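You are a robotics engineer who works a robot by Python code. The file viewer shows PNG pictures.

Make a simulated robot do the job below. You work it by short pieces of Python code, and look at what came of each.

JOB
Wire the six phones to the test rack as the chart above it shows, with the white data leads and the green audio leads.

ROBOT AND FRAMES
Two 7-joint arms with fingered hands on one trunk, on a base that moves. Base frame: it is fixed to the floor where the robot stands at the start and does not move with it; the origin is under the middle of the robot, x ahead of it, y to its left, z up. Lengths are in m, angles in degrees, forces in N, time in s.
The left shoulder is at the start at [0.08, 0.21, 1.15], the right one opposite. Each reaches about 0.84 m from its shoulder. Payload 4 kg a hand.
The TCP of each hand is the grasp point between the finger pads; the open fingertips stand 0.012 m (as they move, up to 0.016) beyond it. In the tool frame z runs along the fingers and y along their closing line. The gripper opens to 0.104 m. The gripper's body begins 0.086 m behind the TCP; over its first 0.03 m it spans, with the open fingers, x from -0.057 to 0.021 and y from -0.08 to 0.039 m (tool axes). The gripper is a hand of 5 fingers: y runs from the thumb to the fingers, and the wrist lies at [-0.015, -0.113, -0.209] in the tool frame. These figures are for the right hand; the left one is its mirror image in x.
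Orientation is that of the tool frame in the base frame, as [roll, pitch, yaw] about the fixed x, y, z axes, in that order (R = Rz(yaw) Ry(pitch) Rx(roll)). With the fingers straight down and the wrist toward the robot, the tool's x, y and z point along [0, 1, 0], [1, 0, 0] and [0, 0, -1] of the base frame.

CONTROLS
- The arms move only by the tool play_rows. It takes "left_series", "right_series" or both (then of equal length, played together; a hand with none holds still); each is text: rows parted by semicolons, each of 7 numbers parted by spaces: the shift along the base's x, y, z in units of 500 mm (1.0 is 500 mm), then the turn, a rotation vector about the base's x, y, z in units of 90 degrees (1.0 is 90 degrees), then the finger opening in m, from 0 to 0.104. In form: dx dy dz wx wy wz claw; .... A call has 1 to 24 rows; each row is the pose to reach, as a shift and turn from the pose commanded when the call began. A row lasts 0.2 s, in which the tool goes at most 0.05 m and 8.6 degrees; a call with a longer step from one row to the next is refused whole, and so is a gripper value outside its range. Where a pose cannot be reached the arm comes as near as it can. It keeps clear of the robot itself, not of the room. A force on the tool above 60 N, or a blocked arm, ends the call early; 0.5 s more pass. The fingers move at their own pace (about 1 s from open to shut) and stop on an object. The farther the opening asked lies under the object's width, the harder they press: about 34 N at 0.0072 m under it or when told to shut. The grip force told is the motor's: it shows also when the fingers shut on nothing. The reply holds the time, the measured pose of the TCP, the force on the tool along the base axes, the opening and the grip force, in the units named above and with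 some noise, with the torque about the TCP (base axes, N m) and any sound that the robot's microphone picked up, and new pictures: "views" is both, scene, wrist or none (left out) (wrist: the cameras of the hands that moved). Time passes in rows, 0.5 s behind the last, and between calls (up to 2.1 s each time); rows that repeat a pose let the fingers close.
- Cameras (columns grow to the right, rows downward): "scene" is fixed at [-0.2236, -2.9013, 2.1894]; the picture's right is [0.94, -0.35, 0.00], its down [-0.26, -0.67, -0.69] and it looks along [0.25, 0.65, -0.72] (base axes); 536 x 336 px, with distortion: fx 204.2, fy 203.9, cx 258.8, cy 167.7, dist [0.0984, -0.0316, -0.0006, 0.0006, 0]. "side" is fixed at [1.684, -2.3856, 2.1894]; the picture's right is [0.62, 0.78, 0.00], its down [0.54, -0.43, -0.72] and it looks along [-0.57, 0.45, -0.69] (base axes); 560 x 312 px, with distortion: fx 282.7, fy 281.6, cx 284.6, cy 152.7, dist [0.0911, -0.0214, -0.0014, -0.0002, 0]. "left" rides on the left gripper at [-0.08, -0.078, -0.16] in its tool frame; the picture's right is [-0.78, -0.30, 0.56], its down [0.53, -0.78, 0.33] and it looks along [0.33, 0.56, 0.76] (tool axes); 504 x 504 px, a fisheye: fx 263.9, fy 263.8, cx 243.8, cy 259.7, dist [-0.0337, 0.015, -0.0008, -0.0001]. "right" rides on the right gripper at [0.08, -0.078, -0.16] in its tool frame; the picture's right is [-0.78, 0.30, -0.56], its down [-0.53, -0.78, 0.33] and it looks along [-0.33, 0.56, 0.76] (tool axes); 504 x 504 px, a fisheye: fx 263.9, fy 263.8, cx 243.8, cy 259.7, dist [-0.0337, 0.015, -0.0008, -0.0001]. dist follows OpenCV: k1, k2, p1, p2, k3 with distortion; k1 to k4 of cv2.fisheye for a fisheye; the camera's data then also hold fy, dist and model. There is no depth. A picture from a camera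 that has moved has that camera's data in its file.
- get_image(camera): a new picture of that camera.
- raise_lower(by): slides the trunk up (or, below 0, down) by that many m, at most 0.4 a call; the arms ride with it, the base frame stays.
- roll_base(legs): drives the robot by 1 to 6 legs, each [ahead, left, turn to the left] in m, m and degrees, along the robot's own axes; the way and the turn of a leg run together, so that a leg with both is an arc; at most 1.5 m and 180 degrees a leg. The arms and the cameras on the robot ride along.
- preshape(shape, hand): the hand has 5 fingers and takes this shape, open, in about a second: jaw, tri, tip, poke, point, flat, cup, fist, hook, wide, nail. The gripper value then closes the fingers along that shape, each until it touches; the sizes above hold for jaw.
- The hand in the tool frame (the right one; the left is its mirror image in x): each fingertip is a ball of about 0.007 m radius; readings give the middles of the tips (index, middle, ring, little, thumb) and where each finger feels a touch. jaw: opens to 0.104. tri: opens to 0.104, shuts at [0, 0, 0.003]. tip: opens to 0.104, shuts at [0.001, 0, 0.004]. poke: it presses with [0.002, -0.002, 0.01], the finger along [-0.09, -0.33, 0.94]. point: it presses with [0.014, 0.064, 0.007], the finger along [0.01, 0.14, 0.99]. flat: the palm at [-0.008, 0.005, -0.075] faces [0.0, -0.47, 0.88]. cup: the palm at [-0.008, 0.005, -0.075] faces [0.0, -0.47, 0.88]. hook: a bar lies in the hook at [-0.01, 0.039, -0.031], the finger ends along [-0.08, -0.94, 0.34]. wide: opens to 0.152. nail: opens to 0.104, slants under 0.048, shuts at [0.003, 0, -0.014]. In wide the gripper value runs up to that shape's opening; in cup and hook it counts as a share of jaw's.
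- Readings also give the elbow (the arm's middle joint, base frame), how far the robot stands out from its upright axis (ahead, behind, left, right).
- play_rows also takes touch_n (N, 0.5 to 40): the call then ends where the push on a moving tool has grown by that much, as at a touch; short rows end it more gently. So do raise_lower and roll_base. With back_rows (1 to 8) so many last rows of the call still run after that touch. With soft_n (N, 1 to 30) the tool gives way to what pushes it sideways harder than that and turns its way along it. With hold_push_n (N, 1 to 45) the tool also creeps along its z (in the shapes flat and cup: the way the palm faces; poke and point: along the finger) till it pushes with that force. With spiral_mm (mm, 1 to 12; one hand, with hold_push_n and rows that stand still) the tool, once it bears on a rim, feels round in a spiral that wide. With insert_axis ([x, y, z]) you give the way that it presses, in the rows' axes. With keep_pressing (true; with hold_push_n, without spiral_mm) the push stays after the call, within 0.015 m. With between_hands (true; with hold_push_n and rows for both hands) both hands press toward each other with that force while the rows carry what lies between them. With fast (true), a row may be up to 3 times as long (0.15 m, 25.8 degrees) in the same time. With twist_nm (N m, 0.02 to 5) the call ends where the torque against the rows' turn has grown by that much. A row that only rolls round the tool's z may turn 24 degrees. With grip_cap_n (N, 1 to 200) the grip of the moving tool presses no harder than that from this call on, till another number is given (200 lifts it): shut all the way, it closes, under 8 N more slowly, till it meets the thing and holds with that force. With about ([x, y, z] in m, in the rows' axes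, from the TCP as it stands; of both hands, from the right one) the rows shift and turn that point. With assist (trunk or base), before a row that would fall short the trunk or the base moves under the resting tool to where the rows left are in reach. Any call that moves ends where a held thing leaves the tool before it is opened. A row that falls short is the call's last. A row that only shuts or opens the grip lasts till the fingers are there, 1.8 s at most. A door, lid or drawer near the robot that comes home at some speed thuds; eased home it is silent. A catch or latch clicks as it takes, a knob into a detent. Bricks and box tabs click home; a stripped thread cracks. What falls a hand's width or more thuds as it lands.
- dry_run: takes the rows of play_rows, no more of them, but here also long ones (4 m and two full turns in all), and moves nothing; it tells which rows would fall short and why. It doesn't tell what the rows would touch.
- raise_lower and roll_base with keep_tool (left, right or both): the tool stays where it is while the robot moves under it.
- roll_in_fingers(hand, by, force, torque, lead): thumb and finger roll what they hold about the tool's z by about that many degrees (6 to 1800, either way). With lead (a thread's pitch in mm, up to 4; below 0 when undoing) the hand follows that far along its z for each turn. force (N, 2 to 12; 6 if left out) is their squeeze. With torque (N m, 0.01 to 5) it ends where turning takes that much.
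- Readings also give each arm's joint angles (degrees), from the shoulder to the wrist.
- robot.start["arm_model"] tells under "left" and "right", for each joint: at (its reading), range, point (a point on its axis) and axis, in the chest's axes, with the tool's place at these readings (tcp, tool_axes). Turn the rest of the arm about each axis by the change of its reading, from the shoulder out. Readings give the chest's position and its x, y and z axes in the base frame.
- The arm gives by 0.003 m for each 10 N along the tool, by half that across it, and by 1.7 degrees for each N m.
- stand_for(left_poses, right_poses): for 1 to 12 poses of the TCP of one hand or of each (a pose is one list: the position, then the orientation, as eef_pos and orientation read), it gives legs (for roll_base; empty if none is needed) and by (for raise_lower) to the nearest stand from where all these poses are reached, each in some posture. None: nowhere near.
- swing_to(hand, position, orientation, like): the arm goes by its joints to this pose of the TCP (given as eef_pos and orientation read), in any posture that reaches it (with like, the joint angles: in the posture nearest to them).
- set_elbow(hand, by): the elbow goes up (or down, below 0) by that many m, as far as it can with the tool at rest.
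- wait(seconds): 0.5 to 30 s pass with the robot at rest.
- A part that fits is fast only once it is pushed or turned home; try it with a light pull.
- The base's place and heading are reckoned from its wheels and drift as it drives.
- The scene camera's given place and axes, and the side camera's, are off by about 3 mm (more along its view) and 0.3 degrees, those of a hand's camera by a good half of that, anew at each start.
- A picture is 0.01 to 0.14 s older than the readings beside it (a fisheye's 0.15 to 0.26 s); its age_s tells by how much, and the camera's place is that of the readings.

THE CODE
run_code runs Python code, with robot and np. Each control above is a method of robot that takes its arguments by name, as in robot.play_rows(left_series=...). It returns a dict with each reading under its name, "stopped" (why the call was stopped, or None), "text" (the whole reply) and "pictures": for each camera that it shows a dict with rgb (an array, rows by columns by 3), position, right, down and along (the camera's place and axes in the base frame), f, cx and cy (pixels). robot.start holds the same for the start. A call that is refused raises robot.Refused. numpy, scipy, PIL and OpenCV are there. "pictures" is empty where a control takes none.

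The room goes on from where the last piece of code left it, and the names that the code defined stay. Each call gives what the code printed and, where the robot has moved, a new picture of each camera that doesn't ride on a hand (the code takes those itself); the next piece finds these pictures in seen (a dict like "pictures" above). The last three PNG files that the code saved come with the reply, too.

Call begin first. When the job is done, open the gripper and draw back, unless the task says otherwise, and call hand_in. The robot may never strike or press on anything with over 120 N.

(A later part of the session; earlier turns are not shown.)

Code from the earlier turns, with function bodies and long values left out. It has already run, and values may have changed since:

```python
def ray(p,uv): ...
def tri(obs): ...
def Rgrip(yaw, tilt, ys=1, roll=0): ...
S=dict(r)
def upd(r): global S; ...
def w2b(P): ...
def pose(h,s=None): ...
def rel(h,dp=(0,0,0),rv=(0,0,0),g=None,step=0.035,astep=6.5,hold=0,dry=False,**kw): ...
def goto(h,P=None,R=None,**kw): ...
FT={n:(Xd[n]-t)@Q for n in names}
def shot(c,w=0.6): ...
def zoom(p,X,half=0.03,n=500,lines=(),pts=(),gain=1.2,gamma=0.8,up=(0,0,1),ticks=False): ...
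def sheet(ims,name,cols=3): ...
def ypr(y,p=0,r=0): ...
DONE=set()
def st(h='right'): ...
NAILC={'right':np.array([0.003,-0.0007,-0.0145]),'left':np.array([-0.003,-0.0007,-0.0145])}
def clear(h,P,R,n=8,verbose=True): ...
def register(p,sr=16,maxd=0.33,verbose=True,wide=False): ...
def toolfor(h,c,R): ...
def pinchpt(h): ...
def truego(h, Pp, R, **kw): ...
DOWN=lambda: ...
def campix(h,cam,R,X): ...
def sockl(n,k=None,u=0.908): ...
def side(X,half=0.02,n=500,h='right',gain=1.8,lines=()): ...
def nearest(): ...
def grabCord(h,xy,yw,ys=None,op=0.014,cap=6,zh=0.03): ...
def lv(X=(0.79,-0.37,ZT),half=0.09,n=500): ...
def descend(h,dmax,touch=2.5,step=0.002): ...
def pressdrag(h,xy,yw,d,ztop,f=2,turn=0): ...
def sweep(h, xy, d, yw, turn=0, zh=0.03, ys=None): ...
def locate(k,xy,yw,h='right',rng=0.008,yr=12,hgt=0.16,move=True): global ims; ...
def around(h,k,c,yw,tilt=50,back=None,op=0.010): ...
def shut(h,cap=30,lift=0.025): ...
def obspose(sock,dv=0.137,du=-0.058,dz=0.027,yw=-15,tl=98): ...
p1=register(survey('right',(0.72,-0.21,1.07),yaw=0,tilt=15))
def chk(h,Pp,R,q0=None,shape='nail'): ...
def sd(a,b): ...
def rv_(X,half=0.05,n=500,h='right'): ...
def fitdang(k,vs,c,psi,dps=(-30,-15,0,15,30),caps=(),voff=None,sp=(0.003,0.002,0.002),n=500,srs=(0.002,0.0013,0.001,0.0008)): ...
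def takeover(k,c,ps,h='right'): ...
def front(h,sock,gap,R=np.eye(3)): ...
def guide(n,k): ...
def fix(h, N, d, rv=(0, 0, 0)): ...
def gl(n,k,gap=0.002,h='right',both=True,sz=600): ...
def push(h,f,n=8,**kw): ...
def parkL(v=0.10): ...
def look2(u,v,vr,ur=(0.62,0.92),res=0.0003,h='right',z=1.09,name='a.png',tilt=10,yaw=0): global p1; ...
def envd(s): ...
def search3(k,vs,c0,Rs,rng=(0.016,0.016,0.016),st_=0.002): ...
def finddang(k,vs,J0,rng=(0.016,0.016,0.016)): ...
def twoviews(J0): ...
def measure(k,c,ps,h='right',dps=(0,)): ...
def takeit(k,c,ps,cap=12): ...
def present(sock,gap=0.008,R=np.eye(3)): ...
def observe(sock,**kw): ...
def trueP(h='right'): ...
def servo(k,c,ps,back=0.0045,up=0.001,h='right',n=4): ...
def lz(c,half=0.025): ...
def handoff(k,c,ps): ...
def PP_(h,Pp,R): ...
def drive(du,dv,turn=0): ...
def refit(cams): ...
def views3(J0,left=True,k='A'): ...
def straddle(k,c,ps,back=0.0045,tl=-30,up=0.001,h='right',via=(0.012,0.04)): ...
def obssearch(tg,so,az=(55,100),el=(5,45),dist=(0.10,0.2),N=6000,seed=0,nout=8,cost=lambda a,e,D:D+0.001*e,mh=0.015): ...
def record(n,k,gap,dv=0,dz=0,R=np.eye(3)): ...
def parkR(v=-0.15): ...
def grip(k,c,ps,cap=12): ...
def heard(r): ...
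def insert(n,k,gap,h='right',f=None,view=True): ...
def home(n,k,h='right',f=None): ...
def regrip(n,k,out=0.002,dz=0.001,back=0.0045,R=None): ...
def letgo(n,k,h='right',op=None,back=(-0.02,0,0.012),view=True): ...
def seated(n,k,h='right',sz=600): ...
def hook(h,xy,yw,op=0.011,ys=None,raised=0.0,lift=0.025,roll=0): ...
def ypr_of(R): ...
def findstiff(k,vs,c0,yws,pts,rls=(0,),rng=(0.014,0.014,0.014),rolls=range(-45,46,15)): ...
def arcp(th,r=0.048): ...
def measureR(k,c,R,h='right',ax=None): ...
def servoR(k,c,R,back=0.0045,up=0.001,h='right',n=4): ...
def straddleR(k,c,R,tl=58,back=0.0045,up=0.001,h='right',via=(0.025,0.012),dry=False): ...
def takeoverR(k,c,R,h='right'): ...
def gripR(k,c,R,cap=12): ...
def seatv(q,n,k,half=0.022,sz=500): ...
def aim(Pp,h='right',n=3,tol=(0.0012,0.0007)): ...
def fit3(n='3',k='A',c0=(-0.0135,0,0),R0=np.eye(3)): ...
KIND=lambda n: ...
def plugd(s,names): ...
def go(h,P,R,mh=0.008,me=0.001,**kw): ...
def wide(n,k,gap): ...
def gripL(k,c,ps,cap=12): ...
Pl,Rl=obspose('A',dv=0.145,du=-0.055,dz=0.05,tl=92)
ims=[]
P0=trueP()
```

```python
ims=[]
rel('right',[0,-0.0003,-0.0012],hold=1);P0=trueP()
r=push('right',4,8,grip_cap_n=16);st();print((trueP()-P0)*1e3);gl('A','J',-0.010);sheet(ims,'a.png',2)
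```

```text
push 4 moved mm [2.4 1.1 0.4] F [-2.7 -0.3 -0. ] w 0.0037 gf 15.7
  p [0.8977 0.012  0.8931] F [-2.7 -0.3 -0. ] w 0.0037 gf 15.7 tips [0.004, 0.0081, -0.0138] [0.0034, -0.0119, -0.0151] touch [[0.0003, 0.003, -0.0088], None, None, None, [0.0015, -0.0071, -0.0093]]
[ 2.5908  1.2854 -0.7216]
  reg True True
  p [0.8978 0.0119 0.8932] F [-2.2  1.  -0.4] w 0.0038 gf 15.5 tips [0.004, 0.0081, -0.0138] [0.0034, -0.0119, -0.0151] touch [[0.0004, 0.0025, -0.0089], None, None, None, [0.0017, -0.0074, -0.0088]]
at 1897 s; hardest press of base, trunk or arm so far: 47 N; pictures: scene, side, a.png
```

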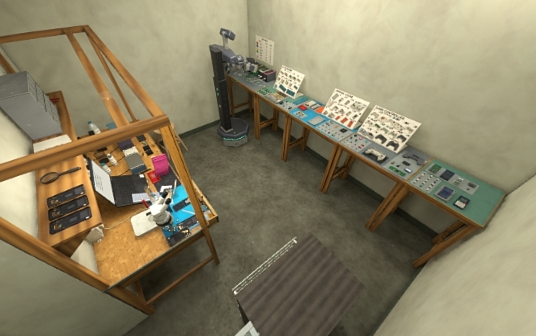

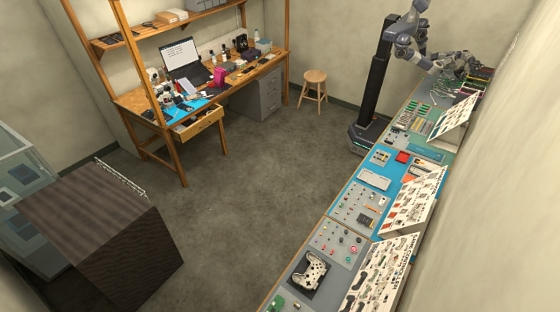

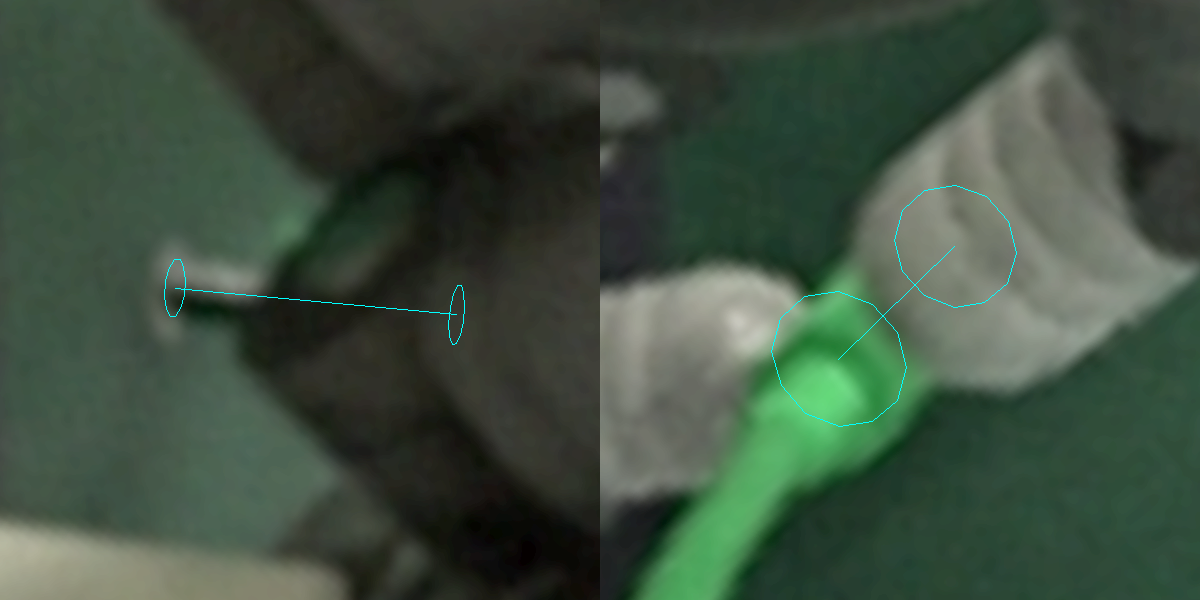

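```python
ims=[]
r=push('right',8,8,grip_cap_n=18);st()
ok=heard(r)
if not ok: r=push('right',12,8,grip_cap_n=23);st();ok=heard(r)
print(ok);gl('A','J',-0.0137);sheet(ims,'a.png',2)
```

```text
push 8 moved mm [3. 1. 1.] F [-6.2 -0.7  0.8] w 0.0041 gf 18.6
  p [0.9008 0.0129 0.8942] F [-6.2 -0.7  0.8] w 0.0041 gf 18.6 tips [0.004, 0.0081, -0.0138] [0.0021, -0.0103, -0.0151] touch [[0.0012, 0.0029, -0.0093], None, None, None, [0.0027, -0.0059, -0.0089]]
  > heard: snap
  push 12 moved mm [ 5.7 -0.7  0. ] F [-9.4 -1.9  1.7] w 0.0045 gf 23.2
  p [0.9065 0.0122 0.8942] F [-9.4 -1.9  1.7] w 0.0045 gf 23.2 tips [0.0045, 0.0076, -0.0144] [0.0029, -0.0105, -0.0147] touch [[0.0027, 0.0029, -0.009], None, None, None, [0.0017, -0.0063, -0.0086]]
True
  reg True True
  p [0.9067 0.0121 0.8942] F [-9.6 -2.4  1.1] w 0.0045 gf 23.3 tips [0.0045, 0.0076, -0.0144] [0.0029, -0.0105, -0.0147] touch [[0.0017, 0.0022, -0.0088], None, None, None, [0.0018, -0.006, -0.0093]]
at 1902 s; hardest press of base, trunk or arm so far: 47 N; pictures: scene, side, a.png
```

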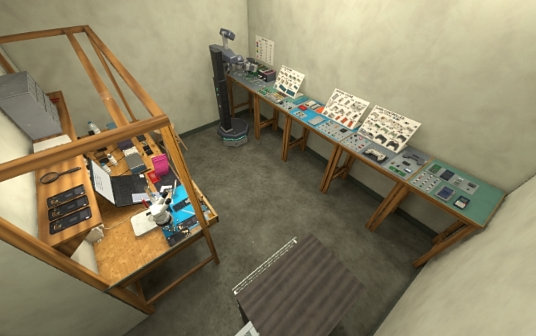

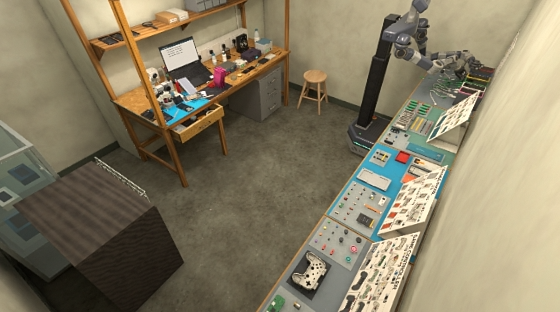

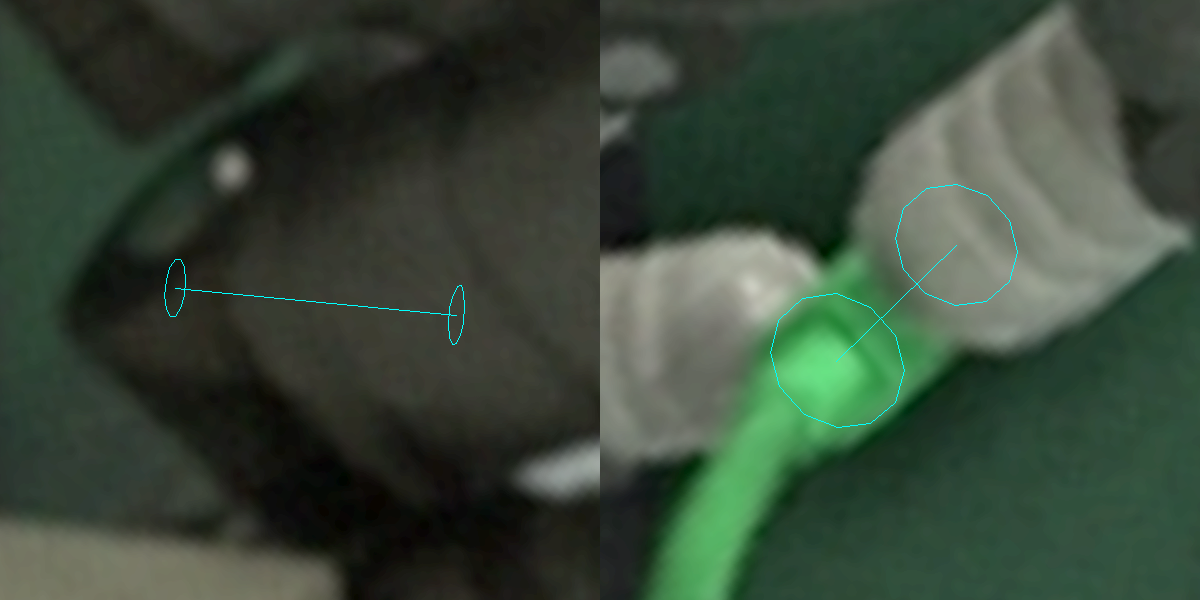

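```python
ims=[]
push('right',2,5);rel('right',g=0.0115,hold=2,grip_cap_n=12);st();DONE.add('A')
r=rel('right',[-0.008,-0.001,0.006],step=0.003,touch_n=2.5);st()
if not r['stopped']: r=rel('right',[-0.008,-0.005,0.014],step=0.003,touch_n=2.5);st()
if not r['stopped']:
    rel('right',[-0.01,-0.01,0.02],step=0.008);parkR(-0.12)
    q=register(shot('left'),verbose=False);p=register(shot('right'),verbose=False);print(q['ok'],p['ok'])
    for x in (q,p):
        for n,k in (('A','J'),('B','J'),('4','A')): seatv(x,n,k)
    sheet(ims,'a.png')
```

```text
push 2 moved mm [-1.3 -0.5  0.1] F [-3.6 -0.4  1.2] w 0.0032 gf 22.4
  p [0.9046 0.0111 0.8925] F [-0.6 -0.1  0.3] w 0.0124 gf 0.0 tips [0.003, 0.0132, -0.0133] [0.0021, -0.0145, -0.0152] touch None
  p [0.8984 0.0114 0.8992] F [ 0.2 -0.3  0.6] w 0.011 gf 0.1 tips [0.003, 0.0132, -0.0133] [0.0021, -0.0145, -0.0152] touch None
  p [0.8898 0.0058 0.9129] F [-0.1  0.7  0.9] w 0.0126 gf 0.0 tips [0.0032, 0.0126, -0.0139] [0.0021, -0.0145, -0.0152] touch None
  clear right {'hand': 0.015}
True True
at 1913 s; hardest press of base, trunk or arm so far: 47 N; pictures: scene, side, a.png
```

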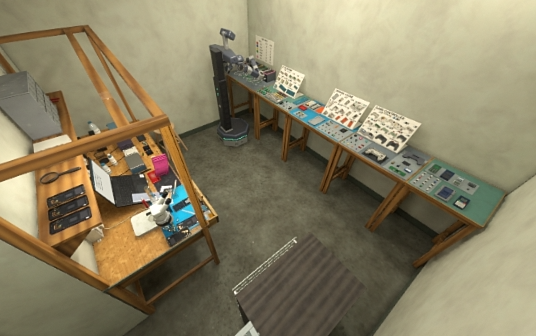

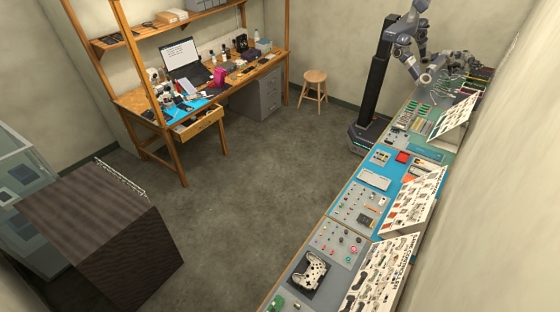

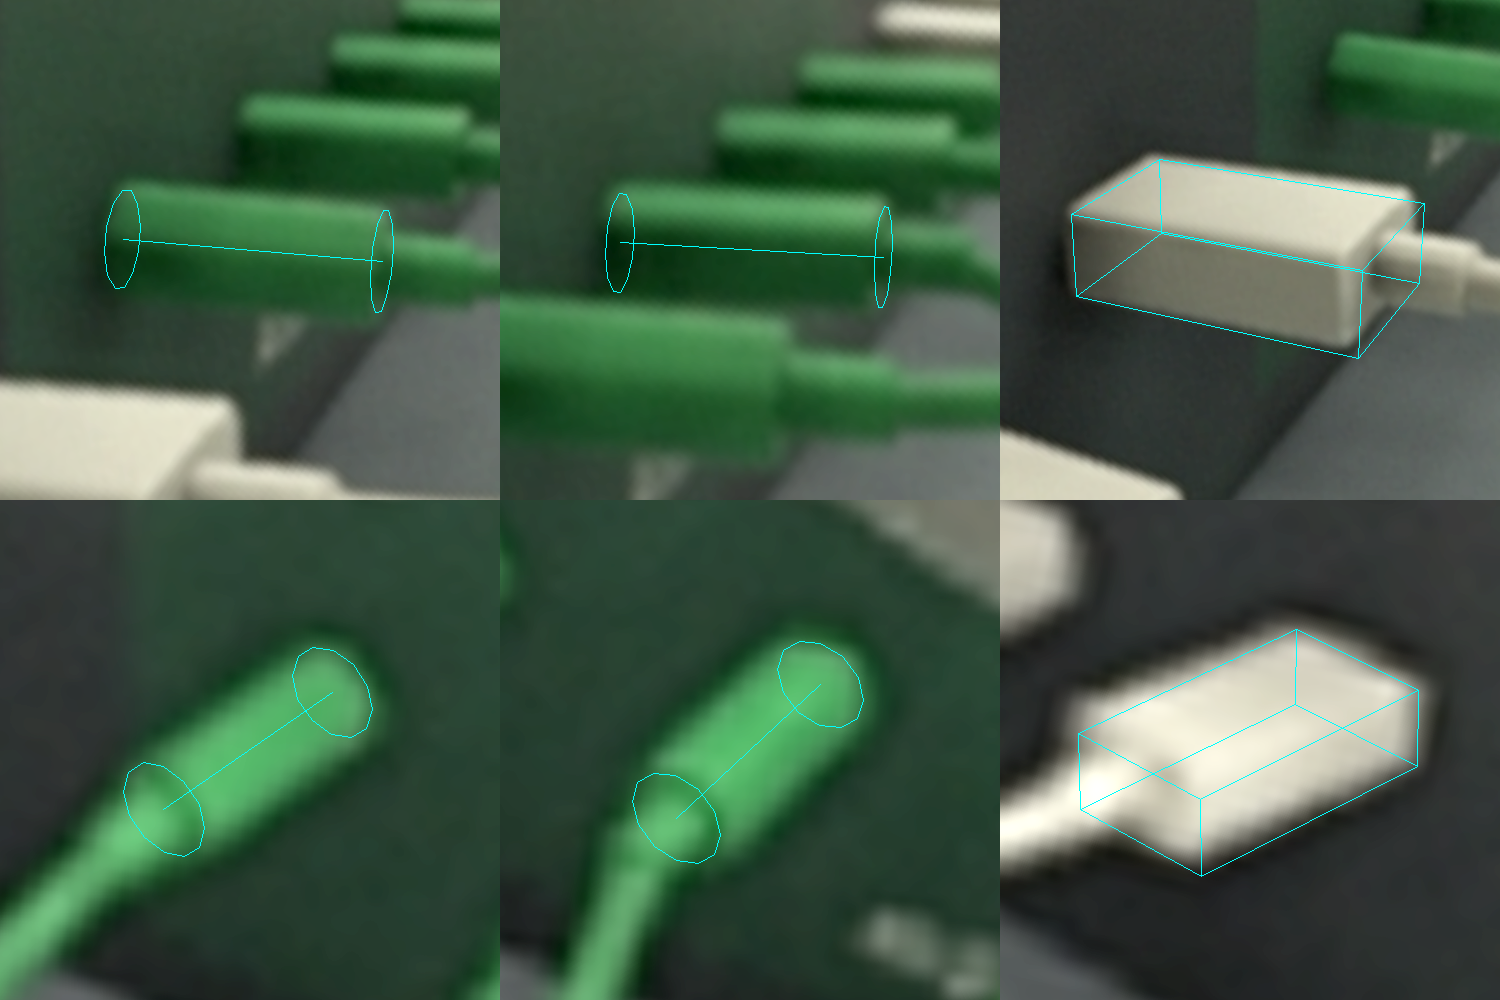

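```python
ims=[]
P,R_=pose('left');go('left',P+[-0.01,0.01,0.05],R_);go('left',np.array([0.90,0.15,1.11]),Rgrip(0,78,-1))
look2(0.68,-0.04,(-0.16,0.28),(0.55,0.92),res=0.00033,z=1.13,name='a.png');pA=p1
look2(0.68,-0.30,(-0.46,-0.02),(0.55,0.92),res=0.00033,z=1.13,name='b.png');pB=p1
```

```text
elbow -> [0.52 0.14 0.95]
reg right 6 0 dTCP mm [ 0.7  1.  -0. ] drot [-0.04 -0.02  0.02] med 0.25
reg right 4 0 dTCP mm [ 0.5  0.2 -0.1] drot [ 0.01 -0.02 -0.02] med 0.36
at 1924 s; hardest press of base, trunk or arm so far: 47 N; pictures: scene, side, a.png, b.png
```

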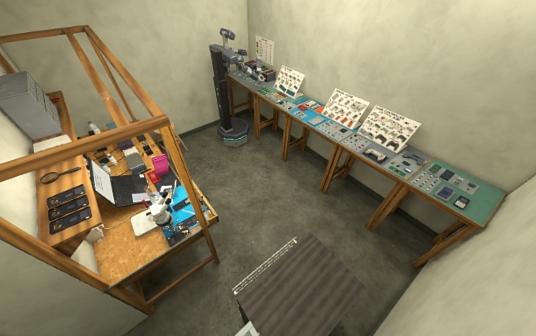

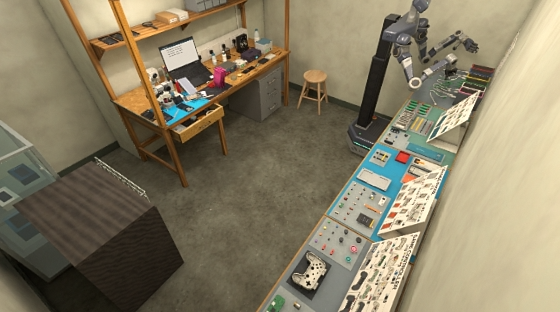

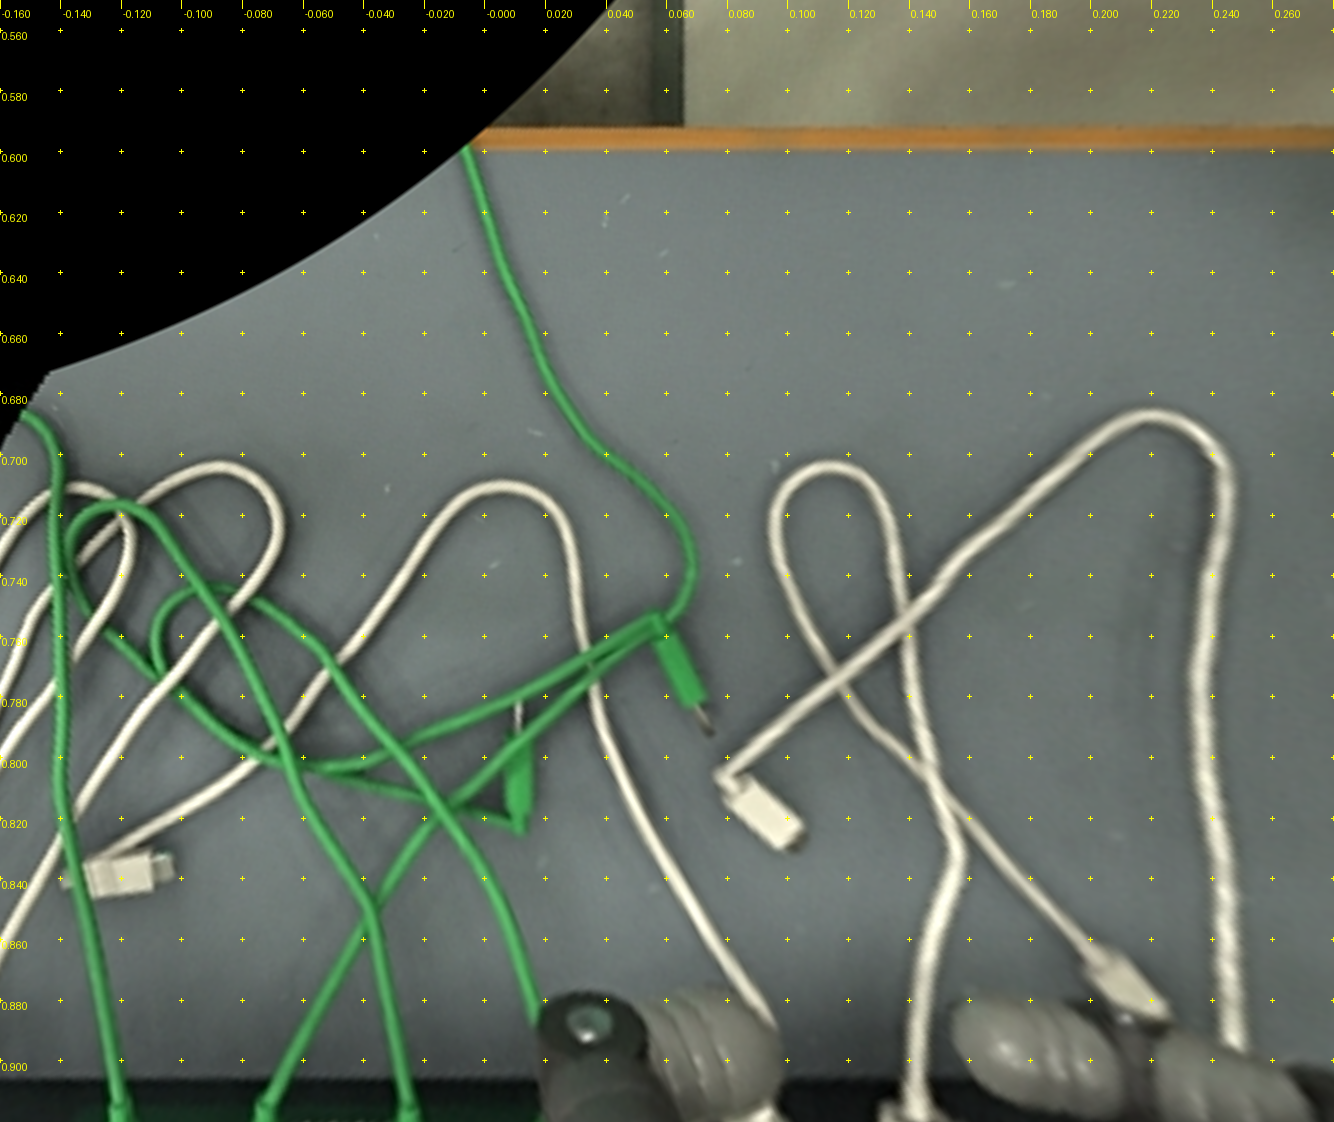

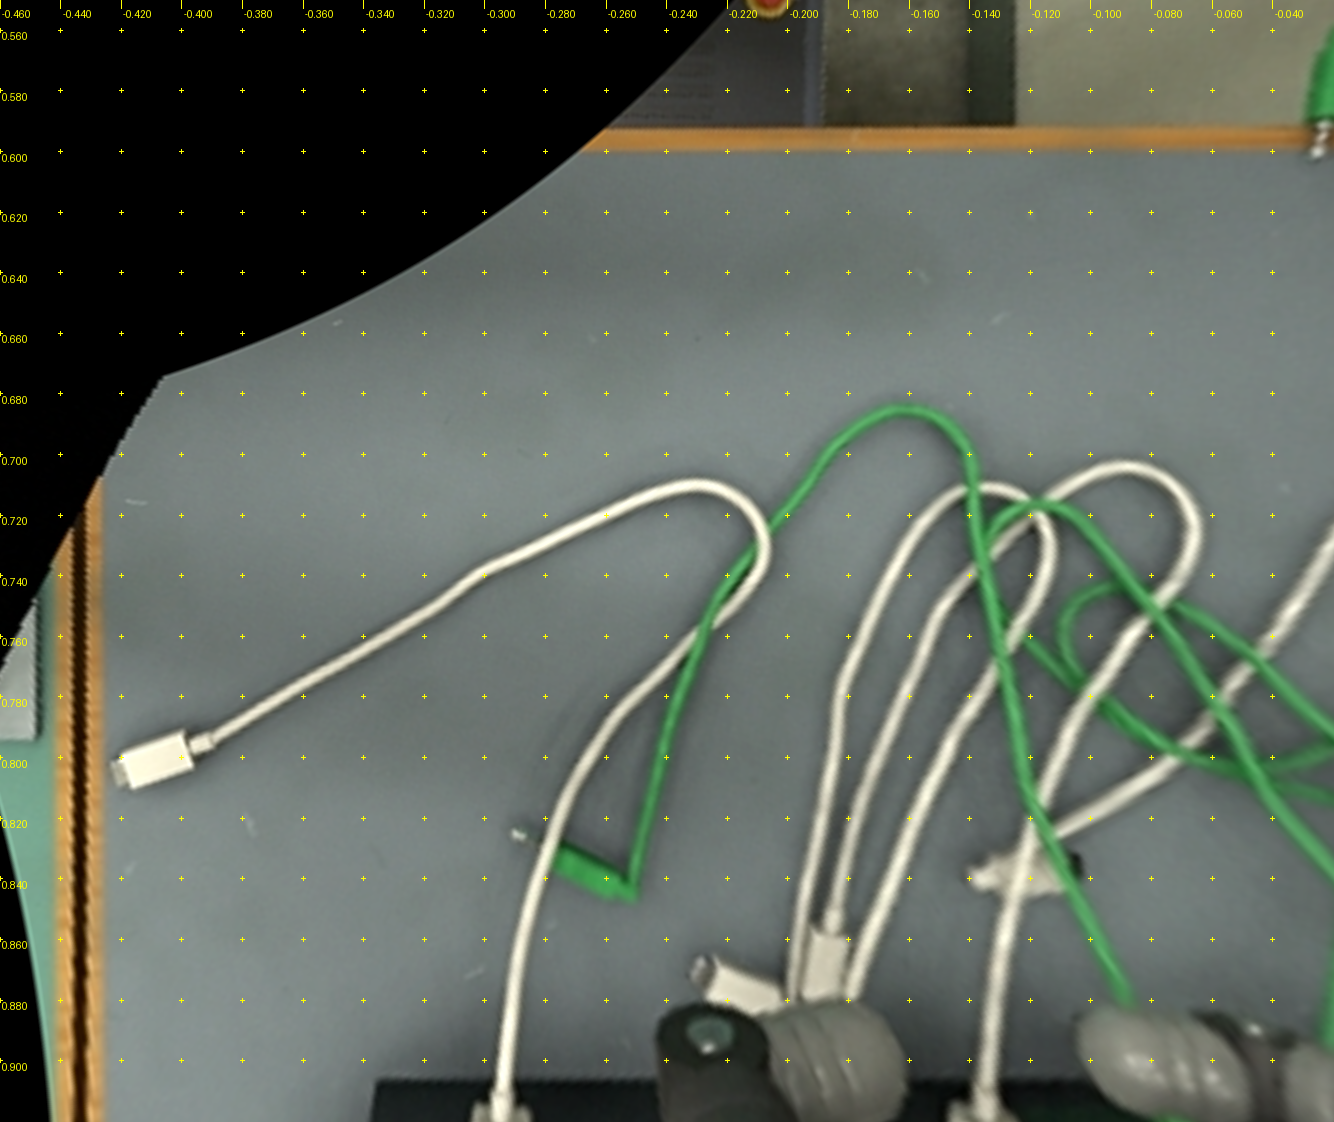

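```python
ims=[]
sweep('right',(0.772,-0.1715),(0.0,-0.024),-12)
sheet(ims,'b.png')
upd(robot.preshape(shape='nail',hand='right'))
look2(0.70,-0.27,(-0.32,-0.06),(0.66,0.92),res=0.00025,z=1.10)
```

```text
clear right {'table': 0.011}
  p [ 0.7724 -0.1732  0.8645] F [ 0.2 -0.4  0.9] w 0.0001 gf 4.9 tips [0.0034, 0.0035, 0.004] [-0.0003, -0.007, 0.0028] touch None
  p [ 0.7742 -0.1968  0.8639] F [-0.7  0.6  2.3] w 0.0001 gf 5.1 tips [0.0034, 0.0035, 0.004] [0.0011, -0.0075, 0.0031] touch None
reg right 5 3 dTCP mm [ 0.7 -0.6  0.4] drot [-0.07 -0.02  0.  ] med 0.27
at 1941 s; hardest press of base, trunk or arm so far: 47 N; pictures: scene, side, b.png, a.png
```

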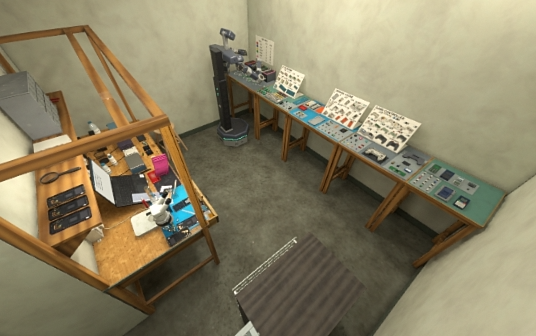

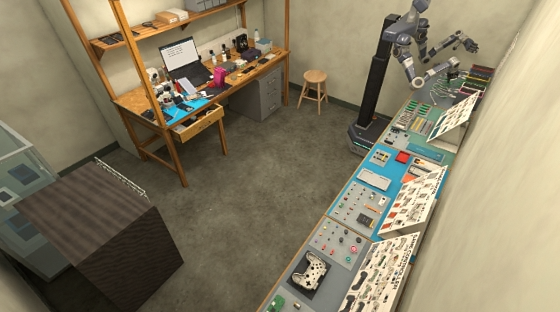

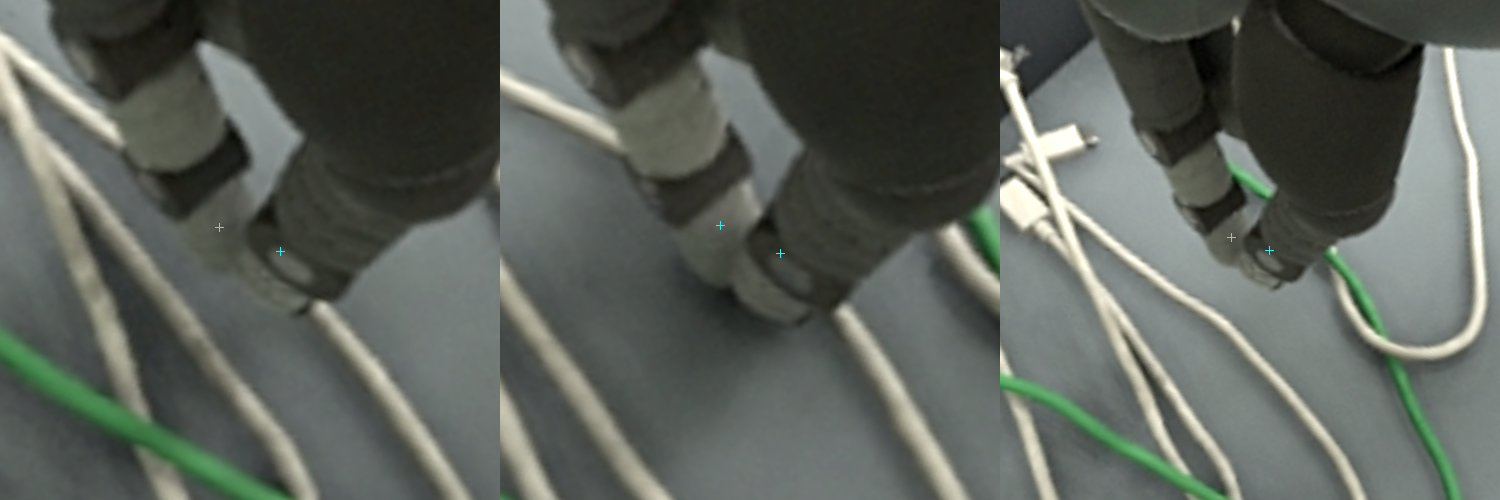

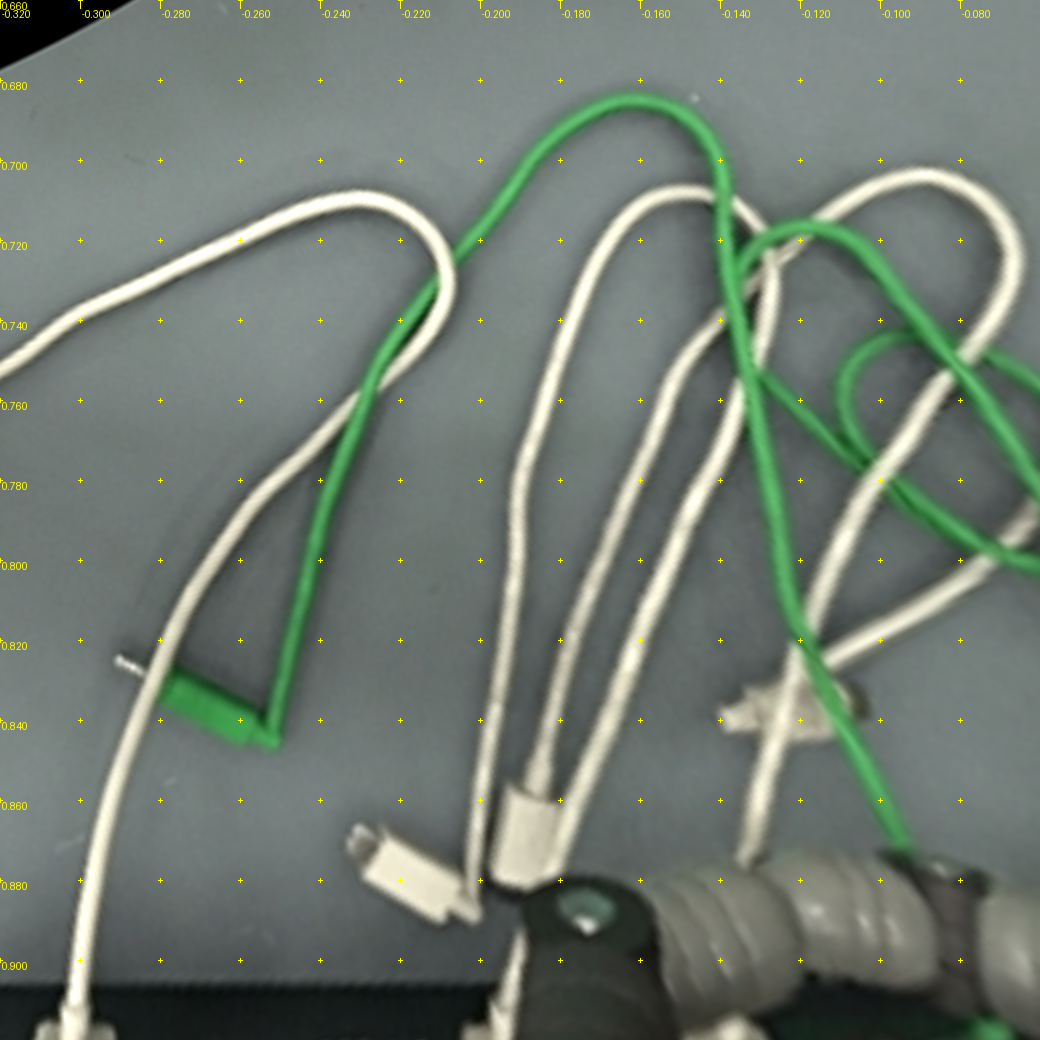

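```python
ims=[]
truego('right',[0.76,-0.38,1.0],Rgrip(-10,25,1),g=0.03)
go('left',np.array([0.82,0.02,1.02]),Rgrip(0,45,-1));go('left',np.array([0.78,-0.13,0.96]),Rgrip(-10,10,-1))
hook('left',(0.770,-0.1878),-12,op=0.011,roll=3,lift=0.02);print(w2b(S['left_elbow']).round(3),S['left_joint angles'])
q=rv_(trueP('left'),0.08);sheet(ims,'a.png')
```

```text
hook err mm [2.4 1.3 0. ] False
  hook err mm [-1.2 -1.2  0. ] False
  p [ 0.773  -0.1907  0.8448] F [-0.1 -0.5  2.2] w 0.0116 gf 0.0 tips [-0.0037, 0.0115, -0.0135] [-0.003, -0.0135, -0.0148] touch [[-0.0059, 0.0155, -0.006], None, None, None, None]
  p [ 0.7735 -0.1899  0.8445] F [-0.2  0.4  2.9] w 0.0 gf 6.2 tips [-0.003, 0.0031, -0.0142] [-0.0032, -0.0093, -0.015] touch [[-0.007, 0.0076, -0.0071], None, None, None, None]
[0.583 0.066 0.96 ] [13.5, 37.8, -43.2, 82.0, 58.0, -94.9, -61.7]
at 1962 s; hardest press of base, trunk or arm so far: 47 N; pictures: scene, side, a.png
```

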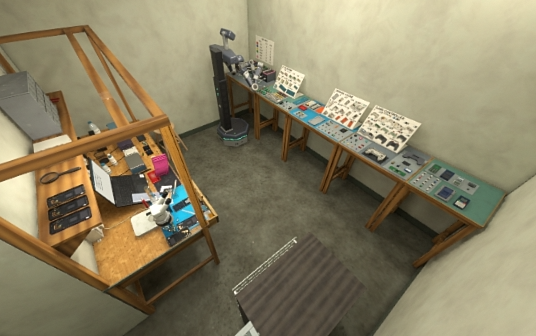

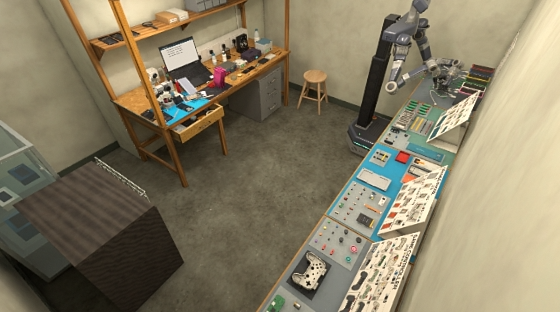

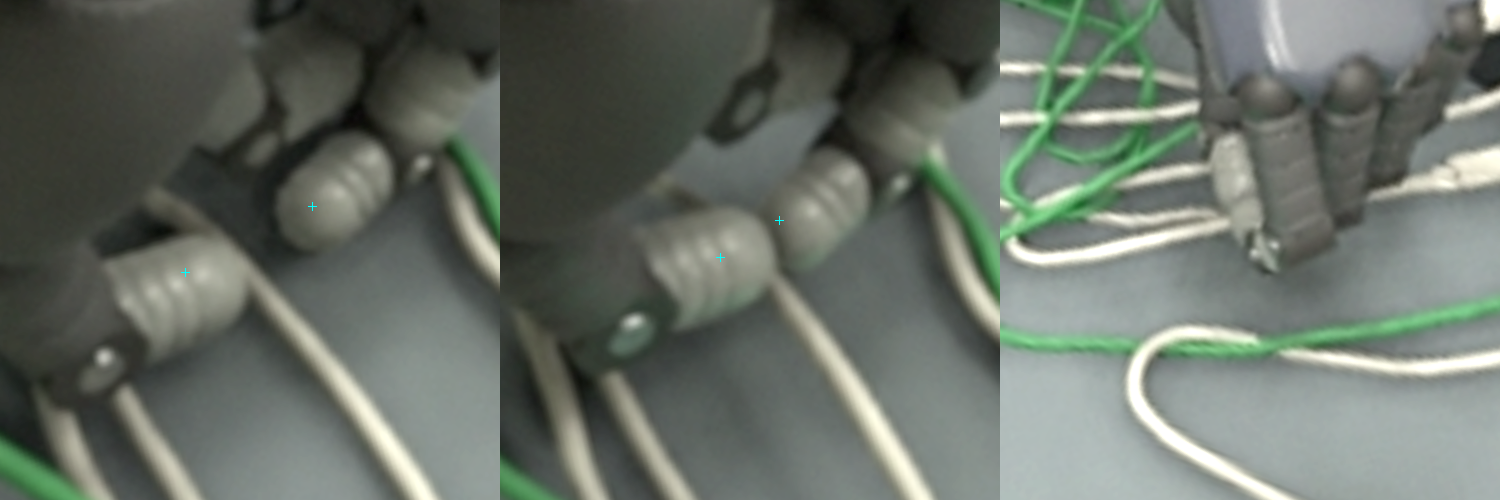

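```python
ims=[]
truego('left',[0.725,-0.215,0.895],Rgrip(-15,0,-1),step=0.008,hold=1);q=rv_([0.79,-0.21,0.88],0.11,600)
truego('left',[0.70,-0.225,0.95],Rgrip(-20,5,-1),step=0.008,hold=1);q=rv_([0.77,-0.23,0.90],0.11,600)
truego('left',[0.69,-0.225,1.0],Rgrip(-25,10,-1),step=0.008,hold=2);q=rv_([0.76,-0.24,0.94],0.11,600);st('left');print(S['left_joint angles'])
sheet(ims,'a.png')
```

```text
p [ 0.6948 -0.2321  0.9893] F [ 0.3  0.5 -0.5] w 0.0 gf 5.3 tips [-0.003, 0.0031, -0.0142] [-0.0025, -0.0103, -0.0142] touch None
[7.9, 43.1, -40.1, 105.5, 66.3, -104.6, -49.9]
at 1970 s; hardest press of base, trunk or arm so far: 47 N; pictures: scene, side, a.png
```

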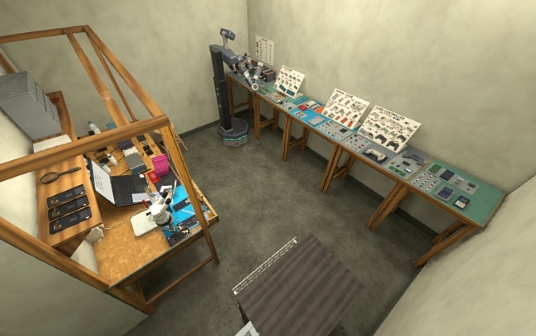

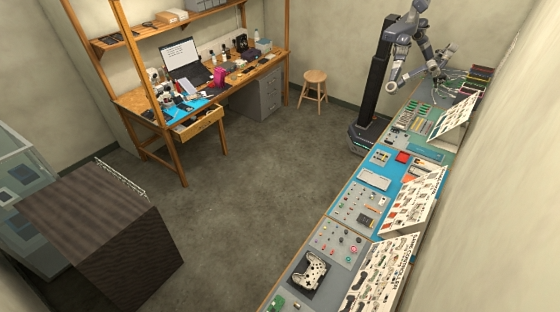

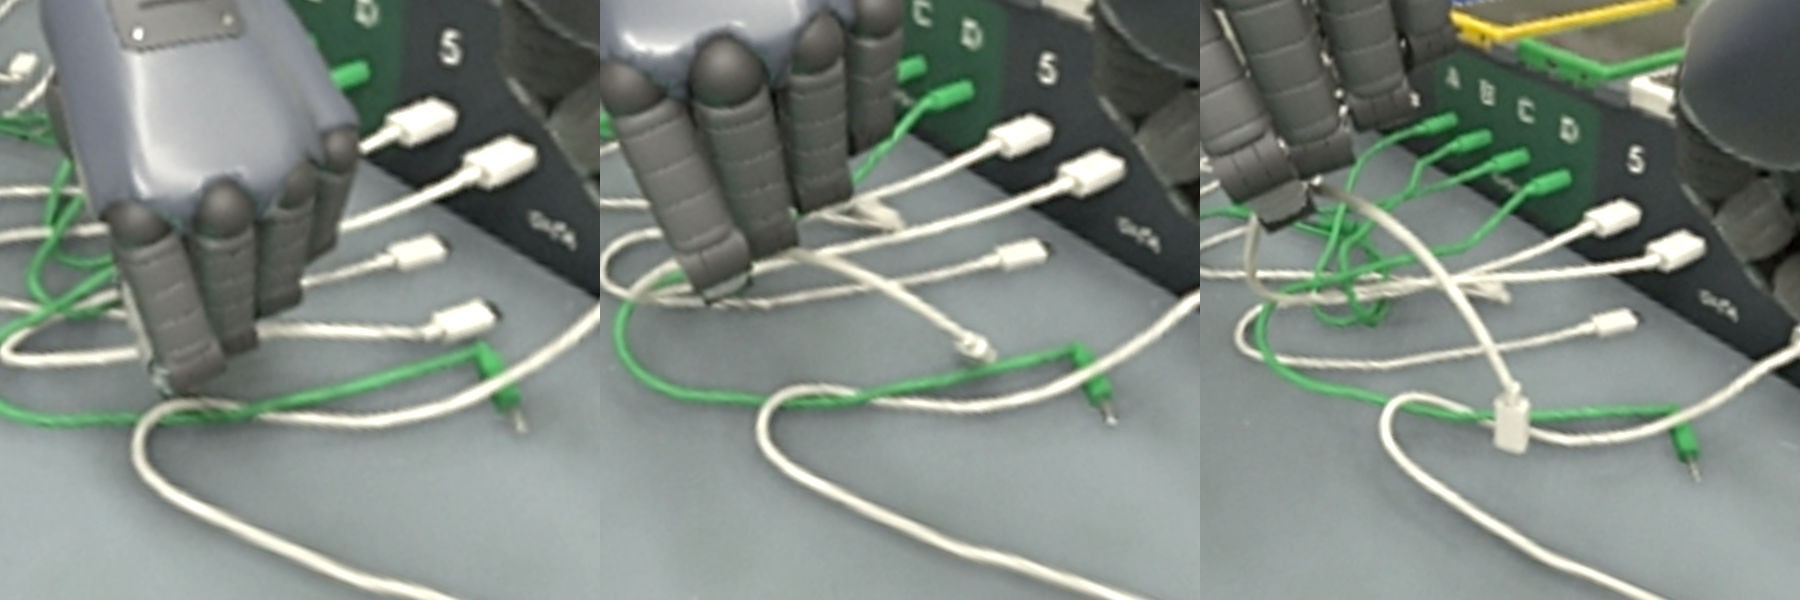

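```python
q=register(q,verbose=False);uv=ims[2].inv(313,395);d=ray(q,uv);o=np.array(q['position'])
for z in (0.90,0.92,0.94): print(o+d*(z-o[2])/d[2])
ims=[]
J0=np.array([0.76,-0.26,0.92]);vs=views3(J0,left=False)
X0=[zoom(x,J0,0.05,500) for x in vs];ims+=X0;sheet(ims,'a.png')
```

```text
[ 0.7608 -0.2478  0.9   ]
[ 0.7464 -0.2664  0.92  ]
[ 0.7319 -0.2851  0.94  ]
  reg [True, False]
at 1976 s; hardest press of base, trunk or arm so far: 47 N; pictures: scene, side, a.png
```

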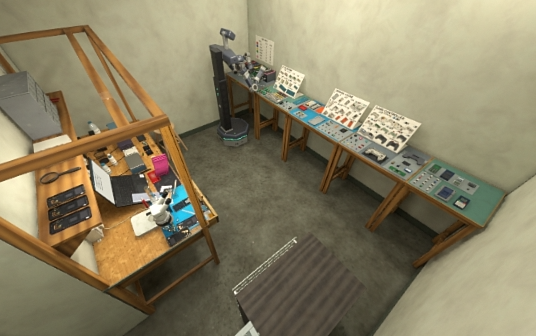

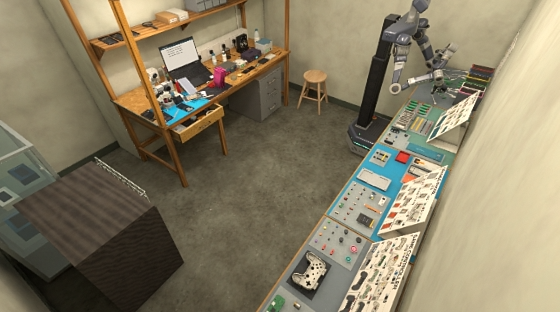

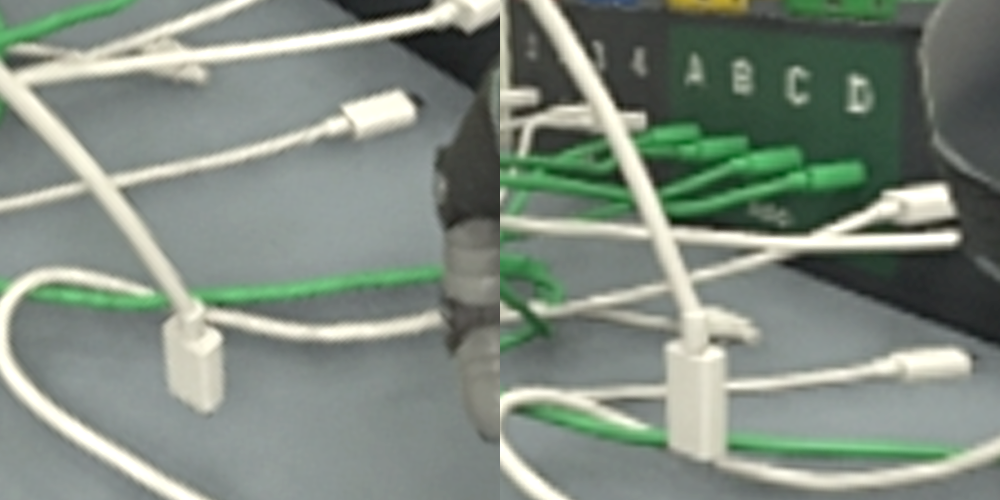

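```python
X,e=tri([(vs[0],X0[0].inv(190,308)),(vs[1],X0[1].inv(193,318))]);print(X,e)
ims=[];c,ps=finddang('C',vs,X,(0.006,0.006,0.006));sheet(ims,'a.png')
for p_ in (-110,-95,-80,-60,-40,-20,0,15,30):
    Rt=Rgrip(p_,-30,1);print(p_,goto('right',c-Rt@NAILC['right'],Rt,dry=True)['text'].split('\n')[0][:120])
```

```text
[ 0.7488 -0.255   0.9063] [array([0.7, 0.4]), array([-0.1, -0.7])]
  search [(71.2, 15), (68.6, 30), (67.3, 0), (67.3, -105)]
  dang [ 0.7476 -0.2556  0.889 ] psi 16.8 axis [-0.011 -0.01  -1.   ] inl 152 / 168
-110 every row is in reach
-95 every row is in reach
-80 every row is in reach
-60 every row is in reach
-40 every row is in reach
-20 every row is in reach
0 every row is in reach
15 every row is in reach
30 every row is in reach
at 1976 s; hardest press of base, trunk or arm so far: 47 N; pictures: scene, side, a.png
```

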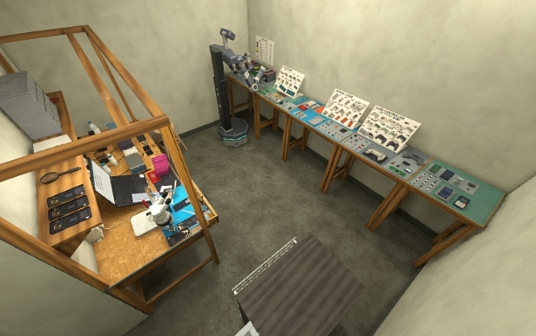

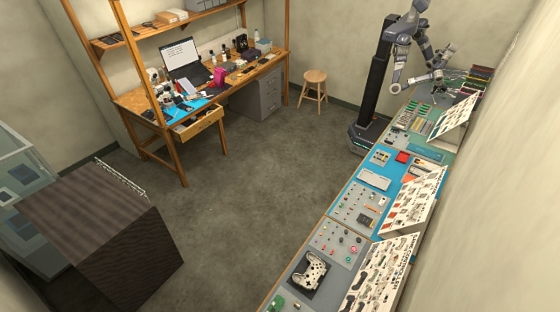

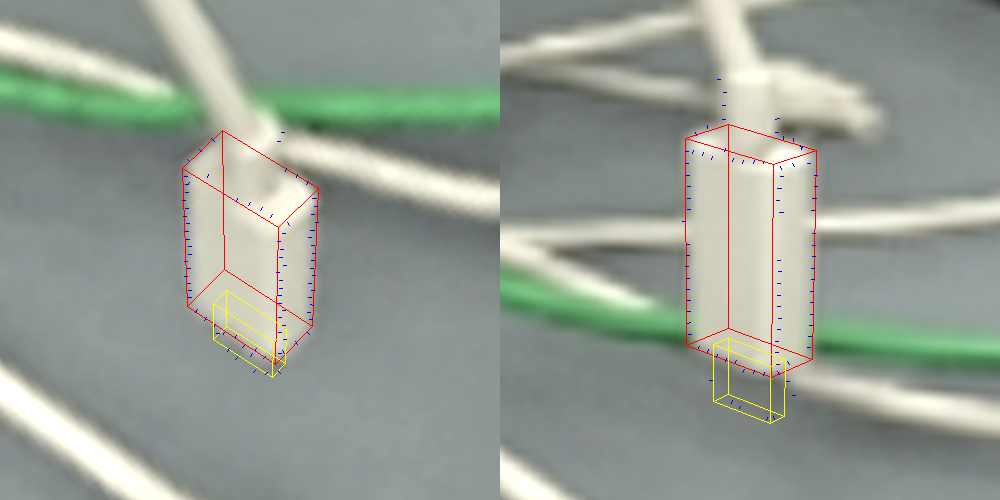

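```python
ims=[]
truego('left',[0.69,-0.215,1.025],Rgrip(-38,12,-1),step=0.006,hold=3)
J0=X+[-0.008,-0.003,0.025];vs=views3(J0,left=False);c,ps=finddang('C',vs,J0,(0.014,0.014,0.014));sheet(ims,'a.png')
straddleR('C',c,ypr(ps,90,0),60,dry=True,via=(0.018,0.025))
```

```text
reg [False, False]
  search [(66.2, 15), (65.4, 0), (64.6, 45), (64.5, 30)]
  dang [ 0.7386 -0.2566  0.9119] psi 16.9 axis [-0.004 -0.002 -1.   ] inl 151 / 174
{} hand 0.0524 every row is in reach
{} hand 0.0509 every row is in reach
at 1983 s; hardest press of base, trunk or arm so far: 47 N; pictures: scene, side, a.png
```

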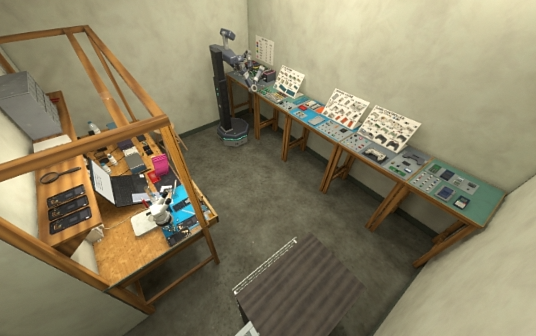

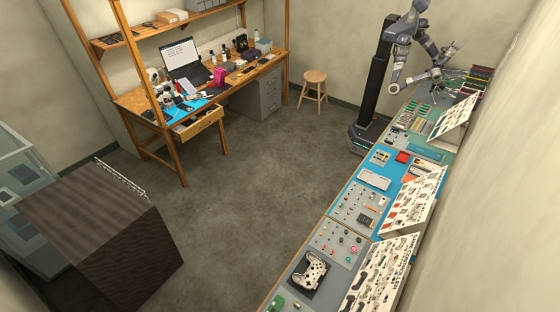

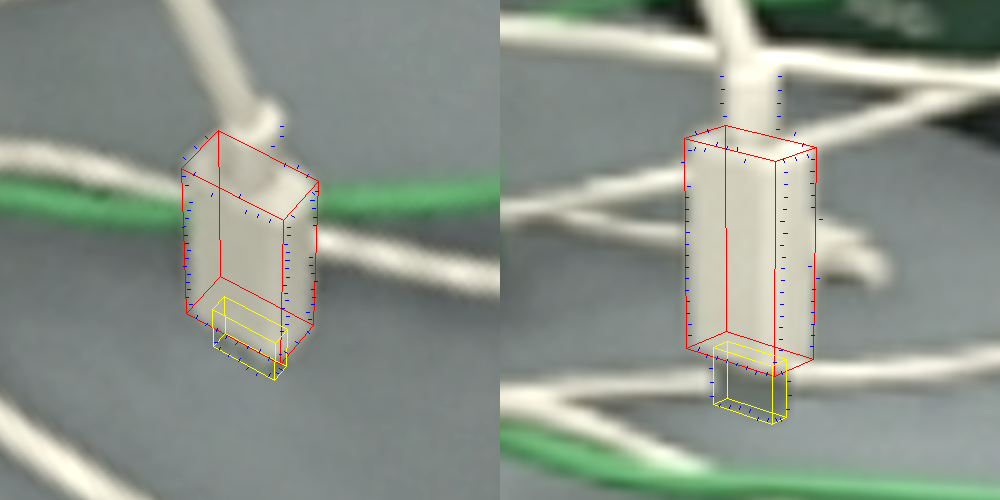

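```python
ims=[]
c,ps=straddle('C',c,ps,back=0.0045,via=(0.018,0.025));sheet(ims,'a.png');print(S['right_joint angles'])
```

```text
tips in plug frame mm (along,side,up) [[-3.0, 18.2, 6.9], [-3.5, -14.4, 8.3]] shift -3.1 psi 12.5 False
   off [-1.  -1.5 -6. ]
  tips in plug frame mm (along,side,up) [[-2.8, 16.4, 4.0], [-3.3, -16.2, 5.4]] shift -1.6 psi 20.5 False
   off [-1.2  0.3 -3.1]
  tips in plug frame mm (along,side,up) [[-4.3, 15.6, 1.0], [-4.8, -17.0, 2.4]] shift -0.9 psi 19.3 False
   off [ 0.3  1.1 -0.1]
[21.7, 60.5, -71.1, 64.1, 101.1, -102.4, -55.6]
at 1992 s; hardest press of base, trunk or arm so far: 47 N; pictures: scene, side, a.png
```

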